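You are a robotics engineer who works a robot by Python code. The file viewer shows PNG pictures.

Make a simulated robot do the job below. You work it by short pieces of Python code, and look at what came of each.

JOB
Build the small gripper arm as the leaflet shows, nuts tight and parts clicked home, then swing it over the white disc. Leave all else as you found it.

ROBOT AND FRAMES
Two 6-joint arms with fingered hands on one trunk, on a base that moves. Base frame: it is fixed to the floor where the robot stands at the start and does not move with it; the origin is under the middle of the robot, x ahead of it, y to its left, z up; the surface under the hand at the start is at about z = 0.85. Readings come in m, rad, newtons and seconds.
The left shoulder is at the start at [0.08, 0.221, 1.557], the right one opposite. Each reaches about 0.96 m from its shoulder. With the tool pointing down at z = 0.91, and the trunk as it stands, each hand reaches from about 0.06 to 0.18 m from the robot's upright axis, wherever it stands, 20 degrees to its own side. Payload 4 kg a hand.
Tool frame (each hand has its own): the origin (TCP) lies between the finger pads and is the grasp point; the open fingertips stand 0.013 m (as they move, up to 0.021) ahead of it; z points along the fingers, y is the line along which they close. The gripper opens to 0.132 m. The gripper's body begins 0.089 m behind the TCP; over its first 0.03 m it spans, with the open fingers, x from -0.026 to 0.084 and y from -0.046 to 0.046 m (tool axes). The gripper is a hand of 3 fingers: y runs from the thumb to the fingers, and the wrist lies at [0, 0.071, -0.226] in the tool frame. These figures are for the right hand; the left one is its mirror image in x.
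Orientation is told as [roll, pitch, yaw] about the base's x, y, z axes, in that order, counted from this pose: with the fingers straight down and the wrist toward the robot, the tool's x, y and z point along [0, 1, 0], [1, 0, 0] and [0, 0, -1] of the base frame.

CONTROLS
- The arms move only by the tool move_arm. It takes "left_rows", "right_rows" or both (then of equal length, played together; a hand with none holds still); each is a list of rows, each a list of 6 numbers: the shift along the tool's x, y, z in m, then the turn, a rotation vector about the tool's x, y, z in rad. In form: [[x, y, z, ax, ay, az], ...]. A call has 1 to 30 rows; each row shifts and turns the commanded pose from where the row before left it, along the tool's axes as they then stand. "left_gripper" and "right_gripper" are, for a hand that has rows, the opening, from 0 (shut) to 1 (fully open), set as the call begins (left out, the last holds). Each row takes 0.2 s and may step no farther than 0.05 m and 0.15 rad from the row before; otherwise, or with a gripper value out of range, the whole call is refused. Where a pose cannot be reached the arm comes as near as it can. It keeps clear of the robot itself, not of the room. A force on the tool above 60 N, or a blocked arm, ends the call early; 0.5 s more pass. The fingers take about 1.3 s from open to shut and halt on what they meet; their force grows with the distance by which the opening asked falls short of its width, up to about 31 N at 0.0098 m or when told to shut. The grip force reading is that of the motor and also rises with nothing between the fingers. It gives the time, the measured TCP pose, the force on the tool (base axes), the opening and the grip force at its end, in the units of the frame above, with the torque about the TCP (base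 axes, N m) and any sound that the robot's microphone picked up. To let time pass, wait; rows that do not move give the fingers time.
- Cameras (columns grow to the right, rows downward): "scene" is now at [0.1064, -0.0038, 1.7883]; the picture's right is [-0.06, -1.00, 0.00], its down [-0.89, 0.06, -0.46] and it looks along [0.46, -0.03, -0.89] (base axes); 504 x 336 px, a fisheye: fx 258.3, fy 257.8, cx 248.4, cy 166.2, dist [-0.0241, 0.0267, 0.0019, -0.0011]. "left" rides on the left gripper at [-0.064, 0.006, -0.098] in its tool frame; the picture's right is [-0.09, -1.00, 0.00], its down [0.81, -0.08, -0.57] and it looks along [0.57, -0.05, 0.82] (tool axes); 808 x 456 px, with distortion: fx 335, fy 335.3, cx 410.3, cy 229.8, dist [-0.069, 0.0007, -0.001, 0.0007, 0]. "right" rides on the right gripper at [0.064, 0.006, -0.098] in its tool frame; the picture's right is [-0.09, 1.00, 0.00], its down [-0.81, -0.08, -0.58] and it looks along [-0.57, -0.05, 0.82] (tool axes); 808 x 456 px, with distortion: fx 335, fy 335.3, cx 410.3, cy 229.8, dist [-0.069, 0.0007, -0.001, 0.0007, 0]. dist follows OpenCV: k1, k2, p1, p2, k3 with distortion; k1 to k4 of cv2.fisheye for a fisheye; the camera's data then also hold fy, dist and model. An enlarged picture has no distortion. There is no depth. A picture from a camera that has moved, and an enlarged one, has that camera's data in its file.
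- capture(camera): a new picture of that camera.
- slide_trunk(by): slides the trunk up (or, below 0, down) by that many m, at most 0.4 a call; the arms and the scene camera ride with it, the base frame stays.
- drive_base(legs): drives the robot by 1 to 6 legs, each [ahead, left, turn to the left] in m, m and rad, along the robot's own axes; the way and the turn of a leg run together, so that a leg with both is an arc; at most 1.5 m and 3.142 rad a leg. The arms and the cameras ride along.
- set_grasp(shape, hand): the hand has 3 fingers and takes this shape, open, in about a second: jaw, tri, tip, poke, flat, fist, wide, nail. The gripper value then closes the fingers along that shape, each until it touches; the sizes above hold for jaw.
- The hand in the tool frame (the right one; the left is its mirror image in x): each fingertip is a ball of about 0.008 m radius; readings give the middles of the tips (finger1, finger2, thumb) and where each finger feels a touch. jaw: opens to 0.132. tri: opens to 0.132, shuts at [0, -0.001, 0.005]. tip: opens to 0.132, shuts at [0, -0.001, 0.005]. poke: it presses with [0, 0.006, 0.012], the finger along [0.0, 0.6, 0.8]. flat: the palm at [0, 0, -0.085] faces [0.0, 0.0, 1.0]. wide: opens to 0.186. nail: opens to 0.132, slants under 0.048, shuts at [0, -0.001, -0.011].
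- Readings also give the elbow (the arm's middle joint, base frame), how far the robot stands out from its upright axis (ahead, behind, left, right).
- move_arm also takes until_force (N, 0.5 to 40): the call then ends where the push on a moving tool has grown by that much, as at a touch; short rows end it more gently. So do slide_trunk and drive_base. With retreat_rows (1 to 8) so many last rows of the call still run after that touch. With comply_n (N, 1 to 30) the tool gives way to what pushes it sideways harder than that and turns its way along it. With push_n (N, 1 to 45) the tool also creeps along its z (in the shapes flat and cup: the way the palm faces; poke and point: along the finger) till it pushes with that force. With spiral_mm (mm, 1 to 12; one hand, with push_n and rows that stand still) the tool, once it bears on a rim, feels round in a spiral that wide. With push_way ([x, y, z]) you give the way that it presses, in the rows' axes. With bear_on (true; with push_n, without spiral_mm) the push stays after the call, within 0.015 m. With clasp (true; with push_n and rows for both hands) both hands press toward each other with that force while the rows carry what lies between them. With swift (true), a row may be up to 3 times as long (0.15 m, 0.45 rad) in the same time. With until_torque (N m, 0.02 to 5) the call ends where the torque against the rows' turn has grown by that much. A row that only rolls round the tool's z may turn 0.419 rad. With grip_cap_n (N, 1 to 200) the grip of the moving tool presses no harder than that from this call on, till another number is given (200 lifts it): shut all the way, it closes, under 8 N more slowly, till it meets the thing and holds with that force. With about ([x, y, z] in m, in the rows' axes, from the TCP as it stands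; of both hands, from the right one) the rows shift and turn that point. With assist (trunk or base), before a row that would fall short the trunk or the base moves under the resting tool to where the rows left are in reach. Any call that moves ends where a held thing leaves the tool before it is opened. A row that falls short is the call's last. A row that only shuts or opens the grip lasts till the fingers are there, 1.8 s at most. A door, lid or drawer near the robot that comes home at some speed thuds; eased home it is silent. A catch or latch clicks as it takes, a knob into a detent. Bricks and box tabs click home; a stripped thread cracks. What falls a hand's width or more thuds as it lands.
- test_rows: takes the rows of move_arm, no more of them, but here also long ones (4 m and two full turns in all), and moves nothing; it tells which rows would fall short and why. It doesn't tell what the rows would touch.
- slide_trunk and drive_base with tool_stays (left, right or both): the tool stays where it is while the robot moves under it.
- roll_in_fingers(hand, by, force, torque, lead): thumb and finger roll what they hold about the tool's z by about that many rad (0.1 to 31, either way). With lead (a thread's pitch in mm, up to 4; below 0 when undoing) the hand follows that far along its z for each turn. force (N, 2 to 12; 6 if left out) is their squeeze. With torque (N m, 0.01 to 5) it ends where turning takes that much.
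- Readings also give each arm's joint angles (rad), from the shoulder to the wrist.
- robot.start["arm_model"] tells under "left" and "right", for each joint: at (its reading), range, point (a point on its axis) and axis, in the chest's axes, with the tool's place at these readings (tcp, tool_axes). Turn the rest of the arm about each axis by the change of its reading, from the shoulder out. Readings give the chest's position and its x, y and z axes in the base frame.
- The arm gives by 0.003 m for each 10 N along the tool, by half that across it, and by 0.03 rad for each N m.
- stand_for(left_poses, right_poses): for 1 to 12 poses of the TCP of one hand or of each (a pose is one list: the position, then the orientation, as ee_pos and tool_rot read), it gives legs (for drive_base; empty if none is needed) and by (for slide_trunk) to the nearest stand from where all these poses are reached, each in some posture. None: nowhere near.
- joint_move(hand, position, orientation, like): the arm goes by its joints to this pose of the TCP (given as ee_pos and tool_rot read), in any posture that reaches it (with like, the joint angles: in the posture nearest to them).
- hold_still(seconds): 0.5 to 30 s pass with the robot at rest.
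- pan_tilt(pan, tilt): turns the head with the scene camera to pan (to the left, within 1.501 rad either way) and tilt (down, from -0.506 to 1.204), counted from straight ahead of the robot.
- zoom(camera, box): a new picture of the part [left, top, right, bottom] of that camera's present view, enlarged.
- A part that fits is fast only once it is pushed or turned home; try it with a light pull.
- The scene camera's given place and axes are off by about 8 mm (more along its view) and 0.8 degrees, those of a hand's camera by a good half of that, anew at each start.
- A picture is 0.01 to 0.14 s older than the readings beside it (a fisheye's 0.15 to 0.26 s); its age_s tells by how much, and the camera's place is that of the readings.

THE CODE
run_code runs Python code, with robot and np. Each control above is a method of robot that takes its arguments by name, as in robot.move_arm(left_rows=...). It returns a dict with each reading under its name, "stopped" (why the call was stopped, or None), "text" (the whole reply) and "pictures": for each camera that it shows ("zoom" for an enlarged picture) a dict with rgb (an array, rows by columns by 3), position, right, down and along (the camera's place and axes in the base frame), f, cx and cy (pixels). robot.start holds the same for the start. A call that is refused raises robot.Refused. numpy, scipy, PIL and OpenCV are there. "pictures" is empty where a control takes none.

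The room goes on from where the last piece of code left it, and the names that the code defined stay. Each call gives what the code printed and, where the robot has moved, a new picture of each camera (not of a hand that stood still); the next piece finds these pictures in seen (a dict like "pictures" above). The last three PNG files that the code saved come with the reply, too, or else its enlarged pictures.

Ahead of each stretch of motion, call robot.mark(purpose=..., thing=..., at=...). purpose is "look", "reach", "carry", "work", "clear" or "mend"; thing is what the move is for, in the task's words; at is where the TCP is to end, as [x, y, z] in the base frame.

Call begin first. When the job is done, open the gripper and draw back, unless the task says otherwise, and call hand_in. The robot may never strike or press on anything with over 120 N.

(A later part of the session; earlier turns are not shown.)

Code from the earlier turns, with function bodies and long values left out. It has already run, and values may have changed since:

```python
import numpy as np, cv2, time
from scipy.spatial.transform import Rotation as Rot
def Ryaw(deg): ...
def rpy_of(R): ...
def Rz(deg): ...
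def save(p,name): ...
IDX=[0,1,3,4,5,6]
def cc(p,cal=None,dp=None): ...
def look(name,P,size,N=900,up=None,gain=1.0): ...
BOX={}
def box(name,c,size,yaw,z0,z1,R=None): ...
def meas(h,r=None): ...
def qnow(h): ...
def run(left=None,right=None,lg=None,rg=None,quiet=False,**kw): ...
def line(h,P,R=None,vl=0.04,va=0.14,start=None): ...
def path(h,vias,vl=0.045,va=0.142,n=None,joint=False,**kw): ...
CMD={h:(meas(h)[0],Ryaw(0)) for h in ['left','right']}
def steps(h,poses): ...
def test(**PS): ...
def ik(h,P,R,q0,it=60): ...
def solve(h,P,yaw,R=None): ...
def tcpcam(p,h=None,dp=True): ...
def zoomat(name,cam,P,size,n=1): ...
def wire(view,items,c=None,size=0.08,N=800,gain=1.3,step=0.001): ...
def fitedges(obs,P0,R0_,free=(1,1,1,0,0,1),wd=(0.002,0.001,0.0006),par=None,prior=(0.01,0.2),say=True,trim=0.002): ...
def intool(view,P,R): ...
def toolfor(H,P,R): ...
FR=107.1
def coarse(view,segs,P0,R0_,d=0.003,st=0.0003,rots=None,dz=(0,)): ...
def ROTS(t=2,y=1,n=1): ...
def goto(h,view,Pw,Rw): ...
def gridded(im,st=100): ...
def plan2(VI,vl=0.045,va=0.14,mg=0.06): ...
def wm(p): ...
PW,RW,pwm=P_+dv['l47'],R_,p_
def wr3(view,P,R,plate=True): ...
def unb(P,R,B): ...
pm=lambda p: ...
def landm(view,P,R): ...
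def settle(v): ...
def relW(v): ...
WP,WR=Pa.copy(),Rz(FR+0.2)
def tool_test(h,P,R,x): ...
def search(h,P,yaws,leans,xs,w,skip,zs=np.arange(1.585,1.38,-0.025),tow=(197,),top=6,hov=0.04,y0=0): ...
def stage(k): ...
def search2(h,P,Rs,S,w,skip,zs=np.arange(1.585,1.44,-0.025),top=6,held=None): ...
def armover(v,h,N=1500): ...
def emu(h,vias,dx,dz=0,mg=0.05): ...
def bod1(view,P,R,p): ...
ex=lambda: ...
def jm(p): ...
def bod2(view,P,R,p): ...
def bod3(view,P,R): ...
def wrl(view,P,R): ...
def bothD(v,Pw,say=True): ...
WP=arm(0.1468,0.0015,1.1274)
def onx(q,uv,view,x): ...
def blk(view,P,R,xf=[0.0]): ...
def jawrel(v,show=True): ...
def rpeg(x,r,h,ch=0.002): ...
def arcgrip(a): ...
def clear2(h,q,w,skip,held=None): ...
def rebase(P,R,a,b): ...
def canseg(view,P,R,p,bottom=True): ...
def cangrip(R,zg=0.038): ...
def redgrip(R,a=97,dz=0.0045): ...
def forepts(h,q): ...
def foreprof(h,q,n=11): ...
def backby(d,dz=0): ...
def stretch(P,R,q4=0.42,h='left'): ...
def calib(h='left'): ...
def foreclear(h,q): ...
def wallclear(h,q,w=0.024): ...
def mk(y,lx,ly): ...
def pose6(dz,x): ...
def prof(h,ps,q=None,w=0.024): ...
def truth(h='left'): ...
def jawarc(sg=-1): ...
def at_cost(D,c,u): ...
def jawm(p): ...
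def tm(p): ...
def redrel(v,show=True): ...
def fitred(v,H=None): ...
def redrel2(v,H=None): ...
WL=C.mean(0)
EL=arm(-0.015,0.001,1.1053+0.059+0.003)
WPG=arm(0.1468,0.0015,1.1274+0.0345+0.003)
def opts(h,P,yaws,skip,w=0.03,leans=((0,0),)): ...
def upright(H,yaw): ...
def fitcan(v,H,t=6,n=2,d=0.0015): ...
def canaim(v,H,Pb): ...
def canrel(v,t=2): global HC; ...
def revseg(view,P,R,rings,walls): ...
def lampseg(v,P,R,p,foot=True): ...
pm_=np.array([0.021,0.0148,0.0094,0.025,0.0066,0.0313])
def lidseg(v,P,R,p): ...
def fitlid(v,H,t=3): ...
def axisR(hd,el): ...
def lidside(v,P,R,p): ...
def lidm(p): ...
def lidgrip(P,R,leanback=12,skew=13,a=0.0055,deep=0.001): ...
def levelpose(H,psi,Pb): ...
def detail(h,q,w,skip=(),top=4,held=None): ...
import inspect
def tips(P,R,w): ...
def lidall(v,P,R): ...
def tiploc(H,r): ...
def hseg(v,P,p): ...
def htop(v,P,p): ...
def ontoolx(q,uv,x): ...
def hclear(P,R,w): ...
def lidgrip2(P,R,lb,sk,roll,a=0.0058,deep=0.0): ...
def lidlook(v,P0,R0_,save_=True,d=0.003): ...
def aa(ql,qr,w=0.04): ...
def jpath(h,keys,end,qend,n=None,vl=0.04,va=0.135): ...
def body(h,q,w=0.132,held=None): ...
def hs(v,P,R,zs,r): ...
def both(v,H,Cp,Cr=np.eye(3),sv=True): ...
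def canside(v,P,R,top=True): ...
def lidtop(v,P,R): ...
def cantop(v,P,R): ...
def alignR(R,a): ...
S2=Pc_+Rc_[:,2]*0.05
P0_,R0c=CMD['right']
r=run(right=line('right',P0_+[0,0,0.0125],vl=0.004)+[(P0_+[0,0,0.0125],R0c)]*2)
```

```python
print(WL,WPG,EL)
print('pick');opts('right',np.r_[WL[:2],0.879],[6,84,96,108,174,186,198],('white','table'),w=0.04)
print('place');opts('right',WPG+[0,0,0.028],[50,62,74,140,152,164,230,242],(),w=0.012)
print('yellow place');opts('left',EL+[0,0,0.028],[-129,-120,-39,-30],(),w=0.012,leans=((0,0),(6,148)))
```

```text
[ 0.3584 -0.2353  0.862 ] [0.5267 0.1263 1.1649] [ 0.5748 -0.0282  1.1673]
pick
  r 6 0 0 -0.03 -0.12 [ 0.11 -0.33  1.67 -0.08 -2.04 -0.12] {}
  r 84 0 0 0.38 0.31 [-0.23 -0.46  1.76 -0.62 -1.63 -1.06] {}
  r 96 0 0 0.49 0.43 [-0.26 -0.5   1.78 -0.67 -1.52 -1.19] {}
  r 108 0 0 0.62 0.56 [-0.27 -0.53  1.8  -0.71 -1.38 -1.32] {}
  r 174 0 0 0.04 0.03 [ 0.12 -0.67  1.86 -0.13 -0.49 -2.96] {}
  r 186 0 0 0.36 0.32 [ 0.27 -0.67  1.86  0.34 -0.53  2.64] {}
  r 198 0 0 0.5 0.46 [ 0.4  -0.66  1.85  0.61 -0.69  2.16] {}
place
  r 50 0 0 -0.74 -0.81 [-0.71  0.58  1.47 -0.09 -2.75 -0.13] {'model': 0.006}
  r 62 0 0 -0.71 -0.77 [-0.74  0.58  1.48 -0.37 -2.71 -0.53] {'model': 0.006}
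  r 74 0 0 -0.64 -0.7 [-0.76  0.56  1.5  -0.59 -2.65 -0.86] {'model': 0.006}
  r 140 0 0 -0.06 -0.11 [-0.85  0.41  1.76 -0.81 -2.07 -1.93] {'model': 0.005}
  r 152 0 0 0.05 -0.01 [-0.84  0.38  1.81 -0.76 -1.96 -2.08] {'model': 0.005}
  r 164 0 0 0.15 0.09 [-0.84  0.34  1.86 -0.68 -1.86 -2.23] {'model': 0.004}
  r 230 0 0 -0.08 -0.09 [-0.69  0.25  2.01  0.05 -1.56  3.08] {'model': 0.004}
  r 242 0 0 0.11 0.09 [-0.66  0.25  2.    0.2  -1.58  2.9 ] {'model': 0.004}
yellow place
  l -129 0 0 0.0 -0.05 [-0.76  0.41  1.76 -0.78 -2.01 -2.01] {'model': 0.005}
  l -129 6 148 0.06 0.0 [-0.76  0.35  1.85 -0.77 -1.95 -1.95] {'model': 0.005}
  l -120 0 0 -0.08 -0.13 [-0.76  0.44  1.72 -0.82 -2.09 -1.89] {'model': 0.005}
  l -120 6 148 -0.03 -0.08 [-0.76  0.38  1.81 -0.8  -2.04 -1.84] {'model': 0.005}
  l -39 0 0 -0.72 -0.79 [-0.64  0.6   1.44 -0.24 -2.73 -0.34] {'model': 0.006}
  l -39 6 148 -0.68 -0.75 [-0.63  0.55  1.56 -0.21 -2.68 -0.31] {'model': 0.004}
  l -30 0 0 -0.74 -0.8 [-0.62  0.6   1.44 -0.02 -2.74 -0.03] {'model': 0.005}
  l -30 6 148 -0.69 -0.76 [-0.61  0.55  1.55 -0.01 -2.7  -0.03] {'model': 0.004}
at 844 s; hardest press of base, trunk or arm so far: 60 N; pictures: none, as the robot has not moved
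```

```python
Rw0=Ryaw(108);Pw_h=np.r_[WL[:2],0.912]-Rw0@[0,0.00285,0]
qe=solve('right',Pw_h,108)[0]
P0_,R0c=CMD['right']
first=[(P0_+[0,0,0.0005],R0c)]
psR=jpath('right',[(P0_+Rz(35)@[-0.045,0,0.012],(2.0,-0.30,-0.72)),((0.425,0.105,1.19),(1.25,-0.52,-0.85)),((0.405,-0.06,1.08),(0.25,-0.9,-1.08)),((0.366,-0.205,0.965),(-0.55,-1.35,-1.3))],(Pw_h,Rw0),qe,va=0.142,vl=0.045)
psR=first+psR
q=qnow('right');
for i,(P,R) in enumerate(psR):
    qn=ik('right',P,R,q)[0];print(i,P.round(3),qn[IDX].round(2),round(np.abs(qn-q).max(),2),aa(qnow('left'),qn)[0],[d[:3] for d in detail('right',qn,0.05,top=3)]);q=qn
print(steps('right',psR))
```

```text
0 [0.491 0.226 1.21 ] [-0.92 -0.17  1.7   2.08 -0.32 -0.77] 0.03 0.041 [(0.002, 'm_can', 'tip'), (0.0027, 'm_lid', 'tip'), (0.0067, 'm_body', 'finger')]
1 [0.484 0.222 1.211] [-0.93 -0.19  1.73  2.07 -0.31 -0.77] 0.02 0.041 [(0.0003, 'm_can', 'tip'), (0.0007, 'm_lid', 'tip'), (0.0117, 'm_body', 'tip')]
2 [0.463 0.209 1.219] [-0.95 -0.25  1.8   2.03 -0.3  -0.73] 0.08 0.049 [(0.0124, 'm_lid', 'tip'), (0.0163, 'm_can', 'tip'), (0.0269, 'm_body', 'tip')]
3 [0.443 0.184 1.22 ] [-0.95 -0.34  1.87  1.91 -0.31 -0.72] 0.12 0.058 [(0.0376, 'm_lid', 'tip'), (0.0404, 'm_body', 'tip'), (0.0422, 'm_can', 'tip')]
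4 [0.436 0.166 1.219] [-0.91 -0.39  1.91  1.79 -0.33 -0.74] 0.12 0.068 [(0.0498, 'm_body', 'tip'), (0.052, 'm_lid', 'tip'), (0.0535, 'm_can', 'tip')]
5 [0.433 0.15  1.216] [-0.87 -0.43  1.93  1.67 -0.37 -0.76] 0.12 0.077 [(0.0564, 'm_body', 'tip'), (0.0573, 'm_red', 'tip'), (0.0585, 'm_lid', 'tip')]
6 [0.431 0.137 1.211] [-0.81 -0.46  1.95  1.55 -0.41 -0.79] 0.12 0.088 [(0.0571, 'm_red', 'tip'), (0.0614, 'm_body', 'tip'), (0.0651, 'm_body2', 'tip')]
7 [0.43  0.125 1.204] [-0.75 -0.49  1.96  1.43 -0.45 -0.81] 0.12 0.099 [(0.0576, 'm_red', 'tip'), (0.0616, 'm_body', 'tip'), (0.0648, 'm_body2', 'tip')]
8 [0.427 0.112 1.195] [-0.69 -0.52  1.98  1.32 -0.5  -0.84] 0.12 0.111 [(0.063, 'm_red', 'tip'), (0.0658, 'm_body', 'tip'), (0.0682, 'm_body2', 'tip')]
9 [0.423 0.098 1.186] [-0.63 -0.55  2.01  1.19 -0.54 -0.86] 0.12 0.121 [(0.0723, 'm_body', 'tip'), (0.0743, 'm_red', 'tip'), (0.0779, 'm_body2', 'tip')]
10 [0.422 0.08  1.176] [-0.56 -0.59  2.04  1.07 -0.58 -0.89] 0.12 0.137 [(0.0792, 'm_body', 'tip'), (0.0878, 'm_fore2', 'tip'), (0.0878, 'm_wr', 'tip')]
11 [0.423 0.06  1.167] [-0.48 -0.63  2.08  0.95 -0.62 -0.91] 0.12 0.158 [(0.0909, 'm_body', 'tip'), (0.0919, 'm_fore2', 'tip'), (0.092, 'm_wr', 'tip')]
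12 [0.424 0.038 1.156] [-0.4  -0.67  2.12  0.83 -0.66 -0.94] 0.12 0.181 [(0.0966, 'm_fore1', 'tip'), (0.0966, 'm_fore2', 'tip'), (0.0988, 'm_fore', 'tip')]
13 [0.424 0.015 1.145] [-0.32 -0.71  2.16  0.72 -0.71 -0.97] 0.12 0.206 [(0.1018, 'm_fore', 'tip'), (0.1021, 'm_elp', 'tip'), (0.1028, 'm_fore1', 'tip')]
14 [ 0.423 -0.007  1.132] [-0.24 -0.75  2.19  0.6  -0.75 -0.99] 0.12 0.223 [(0.1079, 'm_el', 'tip'), (0.1079, 'm_fore', 'tip'), (0.1081, 'm_elp', 'tip')]
15 [ 0.419 -0.028  1.116] [-0.18 -0.77  2.22  0.48 -0.8  -1.02] 0.12 0.237 [(0.112, 'm_el', 'tip'), (0.1158, 'm_fore', 'tip'), (0.1185, 'm_col', 'tip')]
16 [ 0.413 -0.046  1.099] [-0.14 -0.79  2.24  0.36 -0.85 -1.05] 0.12 0.249 [(0.1197, 'm_el', 'tip'), (0.1248, 'm_elp', 'tip'), (0.1257, 'm_fore', 'tip')]
17 [ 0.405 -0.06   1.079] [-0.12 -0.8   2.25  0.25 -0.9  -1.08] 0.11 0.26 [(0.1297, 'm_el', 'tip'), (0.1344, 'm_elp', 'tip'), (0.1346, 'm_col', 'tip')]
18 [ 0.396 -0.073  1.059] [-0.12 -0.8   2.25  0.14 -0.95 -1.11] 0.11 0.272 [(0.1374, 'handle', 'tip'), (0.1414, 'm_el', 'tip'), (0.1455, 'm_col', 'tip')]
19 [ 0.388 -0.089  1.04 ] [-0.13 -0.79  2.24  0.03 -1.01 -1.13] 0.11 0.288 [(0.1393, 'white', 'finger'), (0.1439, 'handle', 'tip'), (0.1545, 'table', 'tip')]
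20 [ 0.381 -0.107  1.022] [-0.14 -0.78  2.24 -0.08 -1.07 -1.16] 0.11 0.309 [(0.1247, 'white', 'finger'), (0.1386, 'table', 'tip'), (0.1463, 'handle', 'tip')]
21 [ 0.375 -0.126  1.005] [-0.15 -0.77  2.22 -0.18 -1.13 -1.18] 0.11 0.326 [(0.1084, 'white', 'tip'), (0.1248, 'table', 'tip'), (0.1474, 'handle', 'tip')]
22 [ 0.37  -0.148  0.991] [-0.16 -0.75  2.21 -0.29 -1.19 -1.21] 0.11 0.326 [(0.0881, 'white', 'tip'), (0.1136, 'table', 'tip'), (0.1551, 'handle', 'tip')]
23 [ 0.367 -0.17   0.979] [-0.18 -0.73  2.19 -0.39 -1.26 -1.24] 0.1 0.326 [(0.0724, 'white', 'tip'), (0.105, 'table', 'tip'), (0.1651, 'turntable', 'tip')]
24 [ 0.366 -0.193  0.97 ] [-0.2  -0.7   2.16 -0.49 -1.32 -1.28] 0.1 0.326 [(0.0639, 'white', 'tip'), (0.0989, 'table', 'tip'), (0.1649, 'turntable', 'tip')]
25 [ 0.366 -0.214  0.958] [-0.22 -0.67  2.11 -0.59 -1.37 -1.32] 0.1 0.326 [(0.0566, 'white', 'tip'), (0.0907, 'table', 'tip'), (0.1653, 'turntable', 'tip')]
26 [ 0.362 -0.228  0.933] [-0.24 -0.61  2.01 -0.66 -1.41 -1.36] 0.1 0.326 [(0.0379, 'white', 'tip'), (0.0682, 'table', 'tip'), (0.1579, 'leaflet', 'tip')]
27 [ 0.36  -0.236  0.917] [-0.25 -0.58  1.94 -0.69 -1.43 -1.39] 0.07 0.326 [(0.0222, 'white', 'tip'), (0.0535, 'table', 'tip'), (0.1549, 'leaflet', 'tip')]
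28 [ 0.359 -0.238  0.912] [-0.26 -0.56  1.92 -0.7  -1.44 -1.4 ] 0.02 0.326 [(0.016, 'white', 'tip'), (0.049, 'table', 'tip'), (0.1545, 'leaflet', 'tip')]
(np.float64(0.0311), np.float64(0.1369))
at 844 s; hardest press of base, trunk or arm so far: 60 N; pictures: none, as the robot has not moved
```

```python
robot.mark(purpose='clear',thing='gold lid',at=[float(x) for x in psR[3][0]])
r=run(right=[psR[0]],rg=0.052/0.132)
robot.mark(purpose='reach',thing='white lamp',at=[float(WL[0]),float(WL[1]),0.879])
r=run(right=psR[1:]);print(r.get('heard'),'lean' in r['text'])
def lampfit(v,cam,P0,R0_,free=(1,1,1,0,0,1),d=0.003,rots=None,dz=(-0.001,0,0.001),sv='a.png',gain=1.2):
    zoomat(v,cam,P0+R0_[:,2]*0.015,0.06,n=1);settle(v)
    P,R=coarse(v,lampseg(v,P0,R0_,pm_),P0,R0_,d=d,st=0.0004,rots=rots or ROTS(0,3),dz=dz)
    for k in range(2):P,R,_=fitedges([(v,lampseg(v,P,R,pm_))],P,R,free=free,wd=(0.0008,0.0005,0.0004),say=k==1)
    if sv:save(wire(v,[(lampseg(v,P,R,pm_),P,R)],size=0.055,N=900,gain=gain),sv)
    H=intool(v,P,R);print('lamp axis at 22.7 in tool',H[0]+H[1][:,2]*0.0227,'axis',H[1][:,2].round(3));return P,R
Pwl,Rwl=lampfit('r68','right',np.r_[WL[:2],0.851],Rz(51.3),d=0.004,gain=0.8)
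```

```text
t=846.0 stopped: None {"right joints allow a turn about the tool's z of": [0.698, 0.0], 'hardest press of base, trunk or arm so far': '60 N', 'stops so far': 1}
  right [0.488  0.2261 1.2087] [105.48  -7.73 -57.01] err mm [-2.9 -0.3 -1. ] F [0.0, 0.4, 0.3] M [0.03, -0.04, -0.01] w 0.0521 grip 0.0 q [-0.94 -0.18  1.71  2.1  -0.3  -0.79] chest z 1.5852
t=852.8 stopped: None {"right joints allow a turn about the tool's z of": [1.047, -0.873], 'hardest press of base, trunk or arm so far': '60 N', 'stops so far': 1}
  right [ 0.3567 -0.2398  0.9112] [ -0.06  -0.23 108.  ] err mm [-2.6 -1.8 -0.8] F [-0.9, 0.7, -0.8] M [0.03, -0.01, 0.0] w 0.0521 grip 0.0 q [-0.26 -0.58  1.92 -0.7  -1.43 -1.39] chest z 1.5857
None False
fit [ 0.3558 -0.2364  0.8533] rpy [ 0.  0. 51.] par [] rms mm 0.05
lamp axis at 22.7 in tool [0.     0.0026 0.0349] axis [-0.001  0.004 -1.   ]
at 853 s; hardest press of base, trunk or arm so far: 60 N; pictures: scene, right, a.png
```

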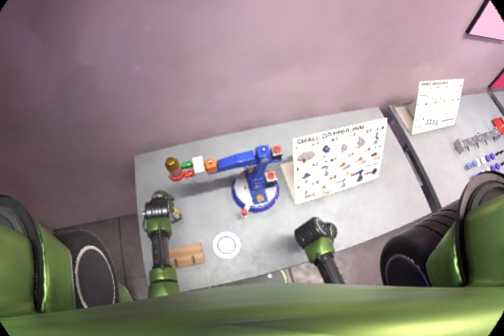

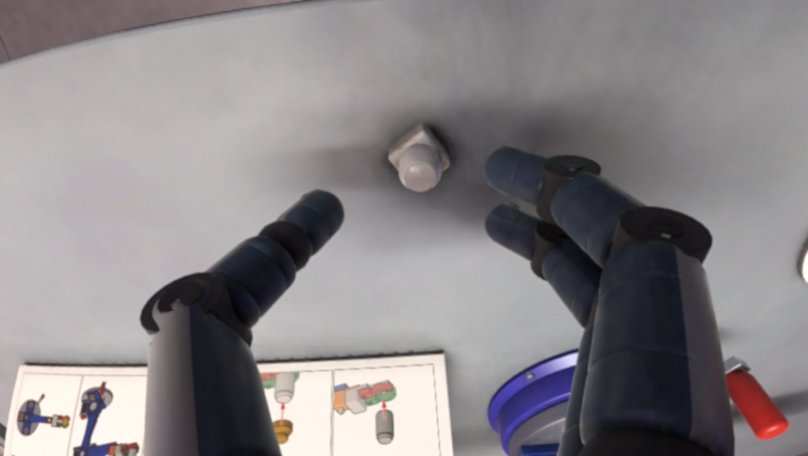

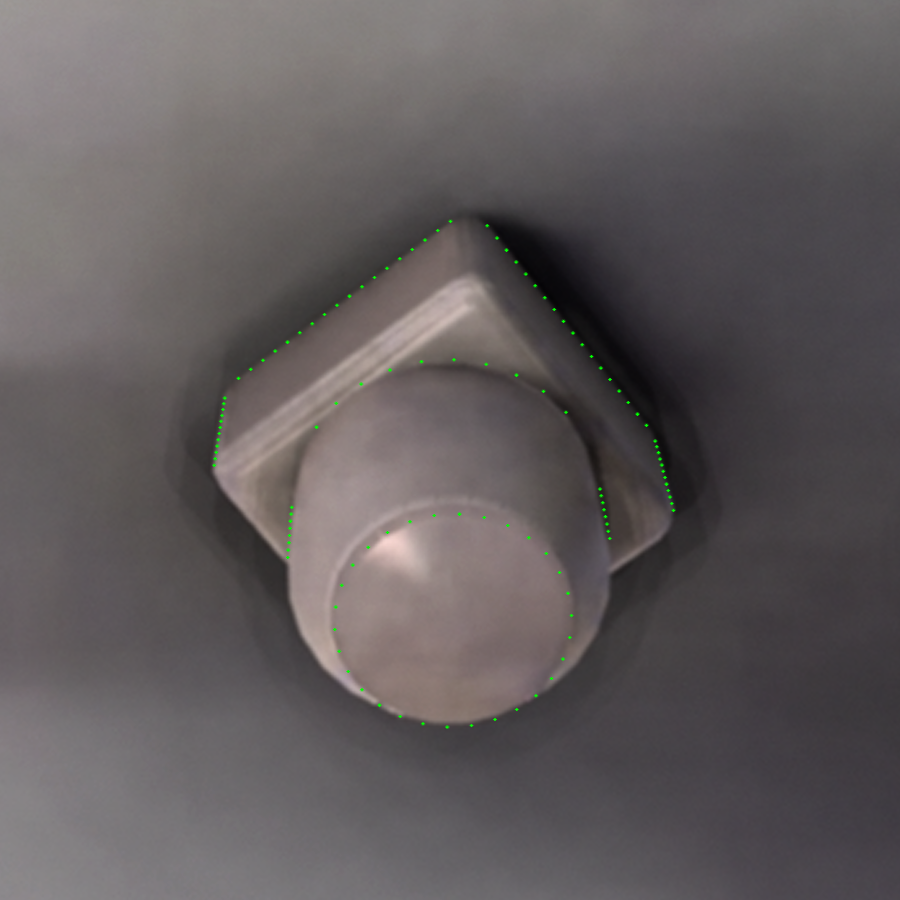

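```python
o=cc('r68')['position'];Pwl=o+(Pwl+[0,0,0.015]-o)*((0.866-o[2])/(Pwl[2]+0.015-o[2]))-[0,0,0.015]
for k in range(2):Pwl,Rwl,_=fitedges([('r68',lampseg('r68',Pwl,Rwl,pm_))],Pwl,Rwl,free=(1,1,0,0,0,1),wd=(0.0006,0.0004),say=k==1)
Rt=tcpcam('r68')[1];Pg=Pwl+[0,0,0.0225]-Ryaw(108)@[0,0.00285,0.0045]
Pcw,Rcw=goto('right','r68',Pg,Ryaw(108));print(Pg,Pcw)
r=run(right=line('right',Pcw,Rcw,vl=0.009),rg=0.028/0.132)
Pwl,Rwl=lampfit('r69','right',Pwl,Rwl,d=0.002,gain=0.9);print(r['right_fingertips'],r.get('right_touch'))
```

```text
fit [ 0.3566 -0.2362  0.851 ] rpy [ 0.    0.   51.65] par [] rms mm 0.10
[ 0.3574 -0.2389  0.878 ] [ 0.3601 -0.2379  0.8791]
t=854.3 stopped: None {"right joints allow a turn about the tool's z of": [1.571, -0.873], 'hardest press of base, trunk or arm so far': '60 N', 'stops so far': 1}
  right [ 0.358  -0.2379  0.8794] [  0.11   0.23 108.06] err mm [-2.1 -0.   0.3] F [0.3, 0.5, 0.7] M [-0.02, 0.01, -0.02] w 0.0277 grip 0.1 q [-0.27 -0.54  1.8  -0.72 -1.38 -1.32] chest z 1.5857
fit [ 0.3559 -0.2359  0.8537] rpy [ 0.    0.   51.39] par [] rms mm 0.08
lamp axis at 22.7 in tool [0.0022 0.0025 0.0028] axis [ 0.    -0.004 -1.   ]
[[0.012, 0.0233, 0.0056], [-0.0115, 0.0222, 0.0064], [0.0, -0.0231, 0.0038]] None
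at 854 s; hardest press of base, trunk or arm so far: 60 N; pictures: scene, right, a.png
```

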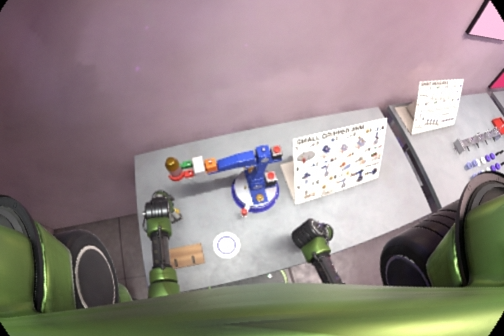

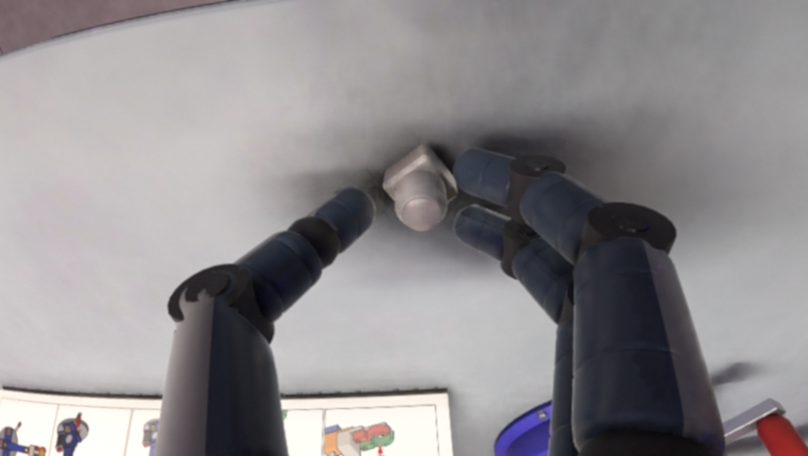

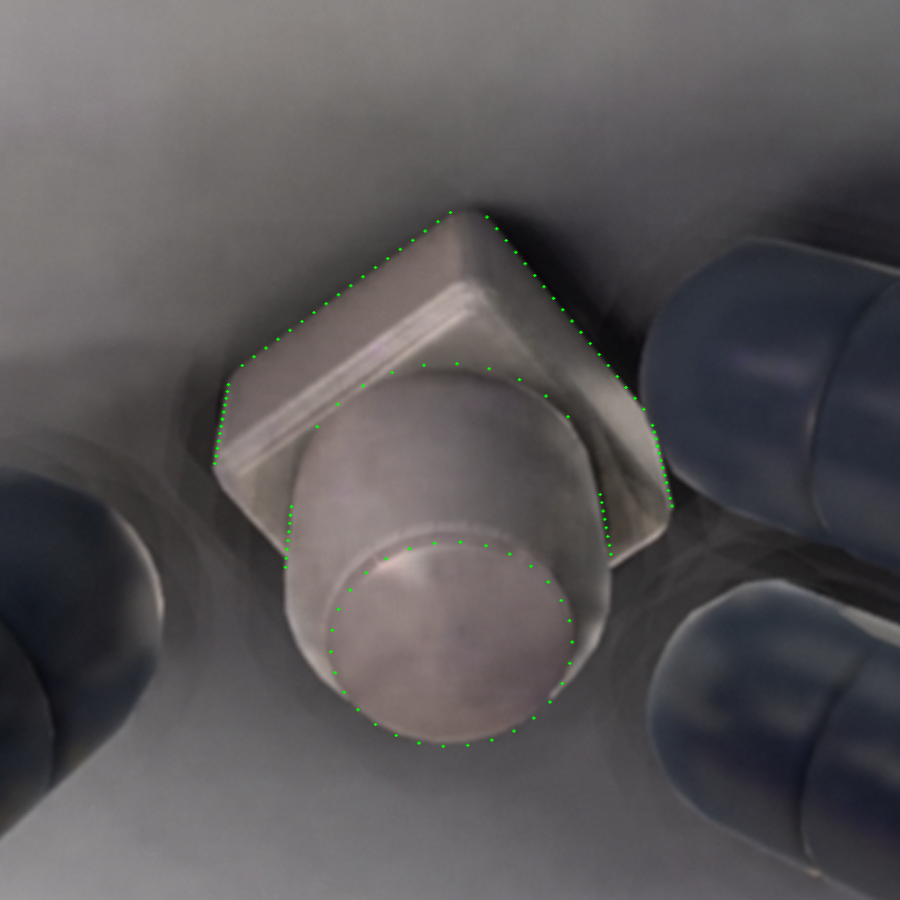

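```python
P0_,R0c=CMD['right'];Pn=P0_+R0c@[0.001,0,0.001]
r=run(right=[(Pn,R0c)]*3,rg=0.0,grip_cap_n=7.5)
print(r['right_fingertips'],r.get('right_touch'))
Pwl,Rwl=lampfit('r70','right',Pwl-[0,0,0.001],Rwl,d=0.002,gain=0.9,rots=ROTS(0,6))
```

```text
t=855.5 stopped: None {'left_mean force': [-0.17, 0.39, 0.14], 'right_mean force': [-0.12, -0.03, 0.44], 'right_touch': [[0.0069, 0.0082, 0.0049], [-0.0065, 0.0077, 0.0083], [0.0016, -0.008, 0.0037]], "right joints allow a turn about the tool's z of": [1.571, -0.873], 'hardest press of base, trunk or arm so far': '60 N', 'stops so far': 1}
  right [ 0.3559 -0.238   0.8777] [  0.11   0.23 108.06] err mm [-3.3  0.2 -0.4] F [-0.5, -0.9, 0.5] M [0.0, 0.0, -0.01] w 0.0095 grip 7.2 q [-0.27 -0.54  1.8  -0.72 -1.37 -1.32] chest z 1.5857
[[0.0119, 0.013, 0.0052], [-0.0118, 0.0122, 0.0061], [-0.0002, -0.0151, 0.0037]] [[0.0069, 0.0082, 0.0049], [-0.0065, 0.0077, 0.0083], [0.0016, -0.008, 0.0037]]
fit [ 0.3543 -0.2375  0.8531] rpy [ 0.    0.   49.86] par [] rms mm 0.06
lamp axis at 22.7 in tool [0.002  0.0011 0.0012] axis [ 0.002 -0.004 -1.   ]
at 856 s; hardest press of base, trunk or arm so far: 60 N; pictures: scene, right, a.png
```

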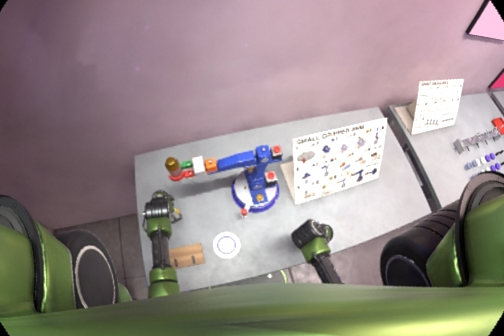

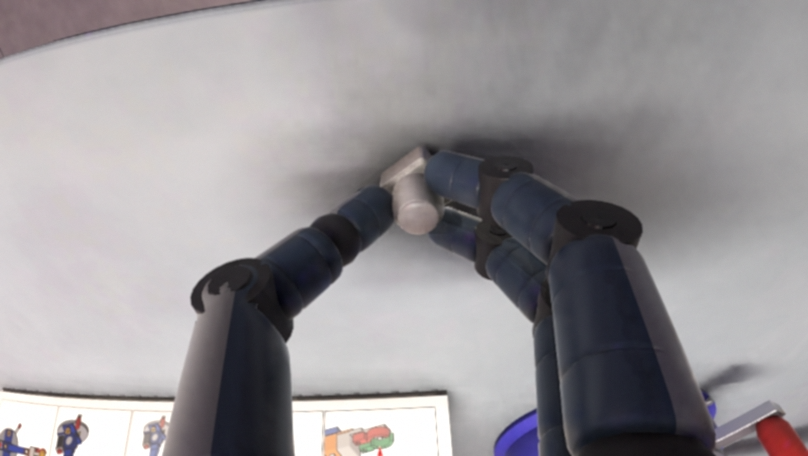

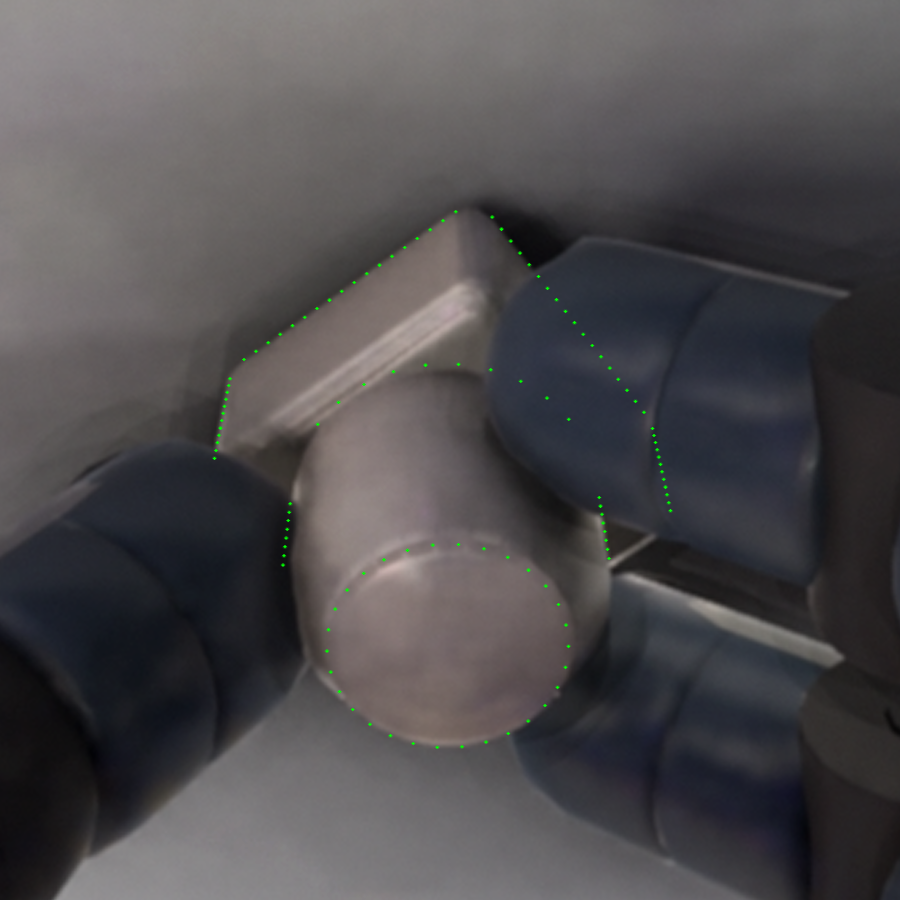

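```python
print(wr3,wrl,pwm,WP,np.degrees(Rot.from_matrix(WR).as_euler('xyz')))
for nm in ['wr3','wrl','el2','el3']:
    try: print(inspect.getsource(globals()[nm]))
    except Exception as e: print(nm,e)
pm0=np.array(pm_).copy();pm_=pm0*1.022
Pwl,Rwl=lampfit('r70','right',Pwl+[0.0015,0.0005,-0.0025],Rwl,d=0.0008,gain=0.9,rots=ROTS(0,1),dz=(0,),sv=None)
HW=intool('r70',Pwl,Rwl)
Pp,Rp=toolfor(HW,WPG,Rz(FR));print(Pp,np.degrees(rpy_of(Rp)))
Pst=Pp+Rz(175)@[0.031,0,0]+[0,0,0.027]
P0_=CMD['right'][0]
psR=path('right',[(P0_+[0,0.002,0.035],Ryaw(109)),((0.385,-0.15,1.04),Ryaw(126)),((0.44,0.01,1.195),Ryaw(150)),(Pst,Rp)],vl=0.04)
held=[((0,0,0.018),0.016)]
q=qnow('right')
for i,(P,R) in enumerate(psR):
    qn,ok,m=ik('right',P,R,q);print(i,P.round(3),qn[IDX].round(2),round(m,2),aa(qnow('left'),qn)[0],[d[:3] for d in detail('right',qn,0.01,top=2,held=held,skip=('white',))]);q=qn
test(right=psR)
```

```text
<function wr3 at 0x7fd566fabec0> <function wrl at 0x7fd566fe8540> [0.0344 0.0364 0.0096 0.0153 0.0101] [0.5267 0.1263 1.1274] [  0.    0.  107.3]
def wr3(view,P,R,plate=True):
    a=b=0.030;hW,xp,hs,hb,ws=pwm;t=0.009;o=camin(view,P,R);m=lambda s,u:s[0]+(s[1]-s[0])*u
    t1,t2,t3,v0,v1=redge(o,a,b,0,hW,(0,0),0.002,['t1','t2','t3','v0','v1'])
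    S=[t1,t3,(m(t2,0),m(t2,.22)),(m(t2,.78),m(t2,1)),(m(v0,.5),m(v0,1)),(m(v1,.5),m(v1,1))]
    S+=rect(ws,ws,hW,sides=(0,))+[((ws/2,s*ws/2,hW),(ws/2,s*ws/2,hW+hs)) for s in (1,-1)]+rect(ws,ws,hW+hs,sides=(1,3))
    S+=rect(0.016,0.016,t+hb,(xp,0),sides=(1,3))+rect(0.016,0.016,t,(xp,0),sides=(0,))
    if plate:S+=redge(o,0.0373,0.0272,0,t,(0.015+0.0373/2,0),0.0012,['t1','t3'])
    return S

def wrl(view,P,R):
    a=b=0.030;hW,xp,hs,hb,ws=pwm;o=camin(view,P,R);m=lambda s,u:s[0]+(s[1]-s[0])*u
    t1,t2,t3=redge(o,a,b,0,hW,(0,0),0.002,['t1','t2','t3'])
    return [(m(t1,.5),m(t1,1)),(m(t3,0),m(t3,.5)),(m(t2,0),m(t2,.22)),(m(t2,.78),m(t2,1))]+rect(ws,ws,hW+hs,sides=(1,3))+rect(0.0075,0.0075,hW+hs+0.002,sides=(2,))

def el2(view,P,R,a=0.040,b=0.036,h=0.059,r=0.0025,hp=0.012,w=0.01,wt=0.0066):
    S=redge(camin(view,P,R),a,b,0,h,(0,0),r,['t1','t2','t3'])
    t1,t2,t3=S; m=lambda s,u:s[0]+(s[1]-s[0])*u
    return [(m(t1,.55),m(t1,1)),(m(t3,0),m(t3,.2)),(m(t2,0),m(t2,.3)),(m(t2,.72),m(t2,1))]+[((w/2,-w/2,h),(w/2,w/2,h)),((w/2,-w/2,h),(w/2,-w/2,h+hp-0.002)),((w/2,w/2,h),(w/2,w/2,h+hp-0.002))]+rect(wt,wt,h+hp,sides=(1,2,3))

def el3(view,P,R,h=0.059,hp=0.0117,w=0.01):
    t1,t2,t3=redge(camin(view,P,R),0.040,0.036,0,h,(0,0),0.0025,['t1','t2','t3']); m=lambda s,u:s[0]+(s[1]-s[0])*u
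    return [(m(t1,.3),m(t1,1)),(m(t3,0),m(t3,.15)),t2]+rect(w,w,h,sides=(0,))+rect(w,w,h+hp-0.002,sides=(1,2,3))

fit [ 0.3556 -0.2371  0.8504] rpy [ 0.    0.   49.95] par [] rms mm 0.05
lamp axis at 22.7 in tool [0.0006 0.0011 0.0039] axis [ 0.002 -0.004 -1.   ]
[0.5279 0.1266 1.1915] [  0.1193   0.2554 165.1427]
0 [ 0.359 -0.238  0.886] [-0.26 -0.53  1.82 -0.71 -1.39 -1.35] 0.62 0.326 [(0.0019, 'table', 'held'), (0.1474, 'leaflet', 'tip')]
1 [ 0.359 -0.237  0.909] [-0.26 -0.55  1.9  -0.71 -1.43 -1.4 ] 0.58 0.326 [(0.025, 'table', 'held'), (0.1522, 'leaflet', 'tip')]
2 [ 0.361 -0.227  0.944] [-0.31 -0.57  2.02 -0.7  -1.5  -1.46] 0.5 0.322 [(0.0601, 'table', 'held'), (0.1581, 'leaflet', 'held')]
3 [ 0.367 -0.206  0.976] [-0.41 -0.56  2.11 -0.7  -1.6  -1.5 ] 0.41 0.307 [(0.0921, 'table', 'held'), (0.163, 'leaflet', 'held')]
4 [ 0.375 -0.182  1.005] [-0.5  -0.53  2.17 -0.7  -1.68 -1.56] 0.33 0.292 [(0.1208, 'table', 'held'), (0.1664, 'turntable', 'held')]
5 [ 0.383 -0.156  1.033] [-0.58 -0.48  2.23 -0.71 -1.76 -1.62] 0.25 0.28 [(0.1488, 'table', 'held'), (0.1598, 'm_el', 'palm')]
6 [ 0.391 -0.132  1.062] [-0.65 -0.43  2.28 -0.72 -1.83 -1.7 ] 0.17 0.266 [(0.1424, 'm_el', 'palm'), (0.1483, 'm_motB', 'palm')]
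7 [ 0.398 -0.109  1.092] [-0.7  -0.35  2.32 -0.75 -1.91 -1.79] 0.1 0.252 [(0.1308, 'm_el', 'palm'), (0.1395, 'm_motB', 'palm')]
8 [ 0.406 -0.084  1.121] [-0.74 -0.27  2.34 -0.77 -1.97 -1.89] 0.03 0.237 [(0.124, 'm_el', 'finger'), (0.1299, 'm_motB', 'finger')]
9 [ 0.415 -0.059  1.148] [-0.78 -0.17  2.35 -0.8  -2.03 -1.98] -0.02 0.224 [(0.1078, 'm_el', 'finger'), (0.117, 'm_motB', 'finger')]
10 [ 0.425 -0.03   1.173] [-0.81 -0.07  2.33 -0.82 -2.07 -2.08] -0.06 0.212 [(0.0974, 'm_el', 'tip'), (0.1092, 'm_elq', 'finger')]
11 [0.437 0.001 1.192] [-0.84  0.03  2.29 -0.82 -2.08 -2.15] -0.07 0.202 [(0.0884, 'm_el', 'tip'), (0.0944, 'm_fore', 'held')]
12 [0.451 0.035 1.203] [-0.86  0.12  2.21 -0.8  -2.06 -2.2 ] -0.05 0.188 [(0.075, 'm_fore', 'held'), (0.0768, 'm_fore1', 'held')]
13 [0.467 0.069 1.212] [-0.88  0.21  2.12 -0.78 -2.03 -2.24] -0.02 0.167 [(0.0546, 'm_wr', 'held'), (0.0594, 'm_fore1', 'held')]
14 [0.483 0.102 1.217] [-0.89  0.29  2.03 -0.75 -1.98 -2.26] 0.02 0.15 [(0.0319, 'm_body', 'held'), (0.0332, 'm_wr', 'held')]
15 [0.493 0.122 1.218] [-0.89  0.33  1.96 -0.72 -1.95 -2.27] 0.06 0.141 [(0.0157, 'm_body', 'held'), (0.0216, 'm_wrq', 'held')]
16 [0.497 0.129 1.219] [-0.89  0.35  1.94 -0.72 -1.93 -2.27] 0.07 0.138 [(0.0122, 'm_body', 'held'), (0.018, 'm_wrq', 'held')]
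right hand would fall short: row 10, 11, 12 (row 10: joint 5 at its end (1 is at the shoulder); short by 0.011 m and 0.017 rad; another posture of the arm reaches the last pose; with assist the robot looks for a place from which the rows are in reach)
at 856 s; hardest press of base, trunk or arm so far: 60 N; pictures: scene, 1791_zoom.png
```

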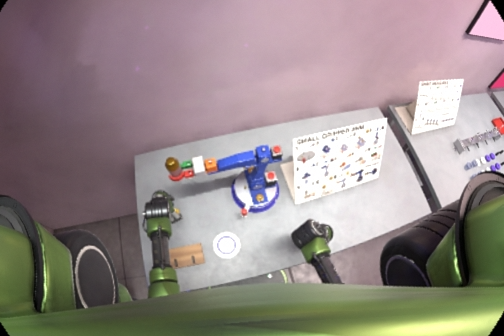

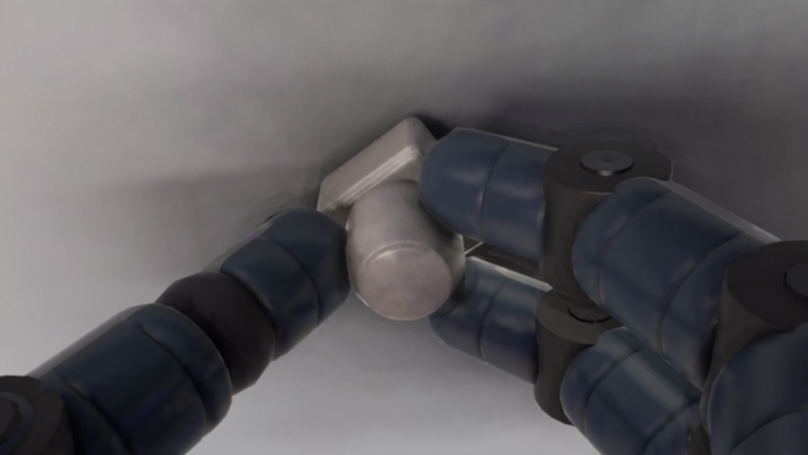

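```python
Pst=Pp+Rz(185)@[0.031,0,0]+[0,0,0.026]
PS=plan2({'right':[(P0_+[0,0.002,0.035],Ryaw(110)),((0.385,-0.13,1.03),Ryaw(143)),((0.44,0.03,1.17),Ryaw(163)),(Pst,Rp)]},vl=0.04,mg=0.05)
psR=PS['right'];q=qnow('right')
for i,(P,R) in enumerate(psR):
    qn,ok,m=ik('right',P,R,q);print(i,P.round(3),np.degrees(rpy_of(R)).round(1),round(m,2),[d[:3] for d in detail('right',qn,0.01,top=1,held=held,skip=('white',))]);q=qn
test(right=psR)
```

```text
0 [ 0.359 -0.238  0.886] [  0.1   0.2 108.4] 0.62 [(0.0017, 'table', 'held')]
1 [ 0.359 -0.237  0.909] [  0.    0.  109.6] 0.59 [(0.0246, 'table', 'held')]
2 [ 0.361 -0.226  0.943] [  0.    0.  114.9] 0.54 [(0.0587, 'table', 'held')]
3 [ 0.366 -0.205  0.968] [  0.    0.  122.5] 0.47 [(0.084, 'table', 'held')]
4 [ 0.372 -0.181  0.988] [  0.    0.  130.2] 0.42 [(0.1044, 'table', 'held')]
5 [ 0.379 -0.153  1.01 ] [  0.    0.  137.8] 0.38 [(0.1257, 'table', 'held')]
6 [ 0.386 -0.125  1.035] [  0.    0.  143.9] 0.33 [(0.1434, 'm_el', 'palm')]
7 [ 0.394 -0.099  1.061] [  0.    0.  148.6] 0.3 [(0.1278, 'm_el', 'palm')]
8 [ 0.402 -0.072  1.087] [  0.    0.  152.9] 0.27 [(0.1133, 'm_el', 'finger')]
9 [ 0.411 -0.045  1.112] [  0.    0.  156.7] 0.22 [(0.0949, 'm_el', 'finger')]
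10 [ 0.421 -0.017  1.136] [  0.    0.  159.8] 0.16 [(0.0777, 'm_el', 'finger')]
11 [0.432 0.012 1.158] [  0.    0.  162.1] 0.12 [(0.0729, 'm_el', 'finger')]
12 [0.446 0.042 1.177] [  0.    0.  163.4] 0.08 [(0.069, 'm_fore', 'tip')]
13 [0.463 0.072 1.194] [  0.    0.1 164.4] 0.07 [(0.0513, 'm_wr', 'held')]
14 [0.481 0.1   1.208] [  0.1   0.2 165. ] 0.07 [(0.0293, 'm_wr', 'held')]
15 [0.493 0.118 1.215] [  0.1   0.2 165.1] 0.07 [(0.0162, 'm_body', 'held')]
16 [0.497 0.124 1.218] [  0.1   0.3 165.1] 0.07 [(0.0139, 'm_body', 'held')]
every row is in reach
at 856 s; hardest press of base, trunk or arm so far: 60 N; pictures: scene
```

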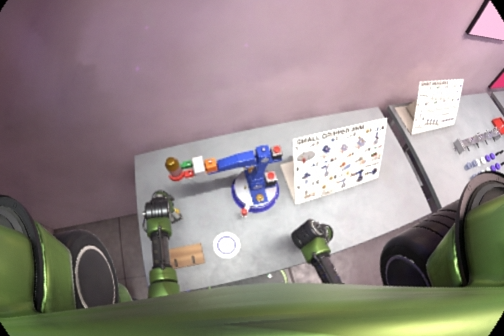

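```python
robot.mark(purpose='carry',thing='white lamp',at=[float(x) for x in Pp]);BOX.pop('white',None)
r=run(right=psR,grip_cap_n=10);print(r['right_fingertips'],r.get('heard'),'lean' in r['text'])
Pt,Rt=meas('right');zoomat('r71','right',(Pt+Rt@[0,0,0.015]+WPG)/2,0.1,n=2);settle('r71')
qa=look('r71',WPG+[0,0,0.0],0.06,1000,gain=1.1);save(gridded(qa['rgb']),'a.png')
Pt,Rt=tcpcam('r71');Pl,Rl=Pt+Rt@HW[0],Rt@HW[1]
save(wire('r71',[(lampseg('r71',Pl,Rl,pm_),Pl,Rl)],size=0.055,N=900,gain=1.0),'b.png')
```

```text
t=860.3 stopped: None {'right_touch': [[0.008, 0.0086, 0.0061], [-0.0075, 0.0084, 0.0083], [0.001, -0.0076, 0.0058]], "right joints allow a turn about the tool's z of": [0.0, -0.873], 'hardest press of base, trunk or arm so far': '60 N', 'stops so far': 1}
  right [0.493  0.124  1.2189] [ -0.06  -0.06 165.13] err mm [-4.   0.1  1.4] F [0.3, 0.3, 0.0] M [-0.01, -0.03, 0.03] w 0.0095 grip 9.8 q [-0.9   0.33  1.98 -0.72 -1.95 -2.27] chest z 1.5851
[[0.0117, 0.0127, 0.0051], [-0.0122, 0.0114, 0.0048], [0.0005, -0.0142, 0.0038]] None False
at 860 s; hardest press of base, trunk or arm so far: 60 N; pictures: scene, right, a.png, b.png
```

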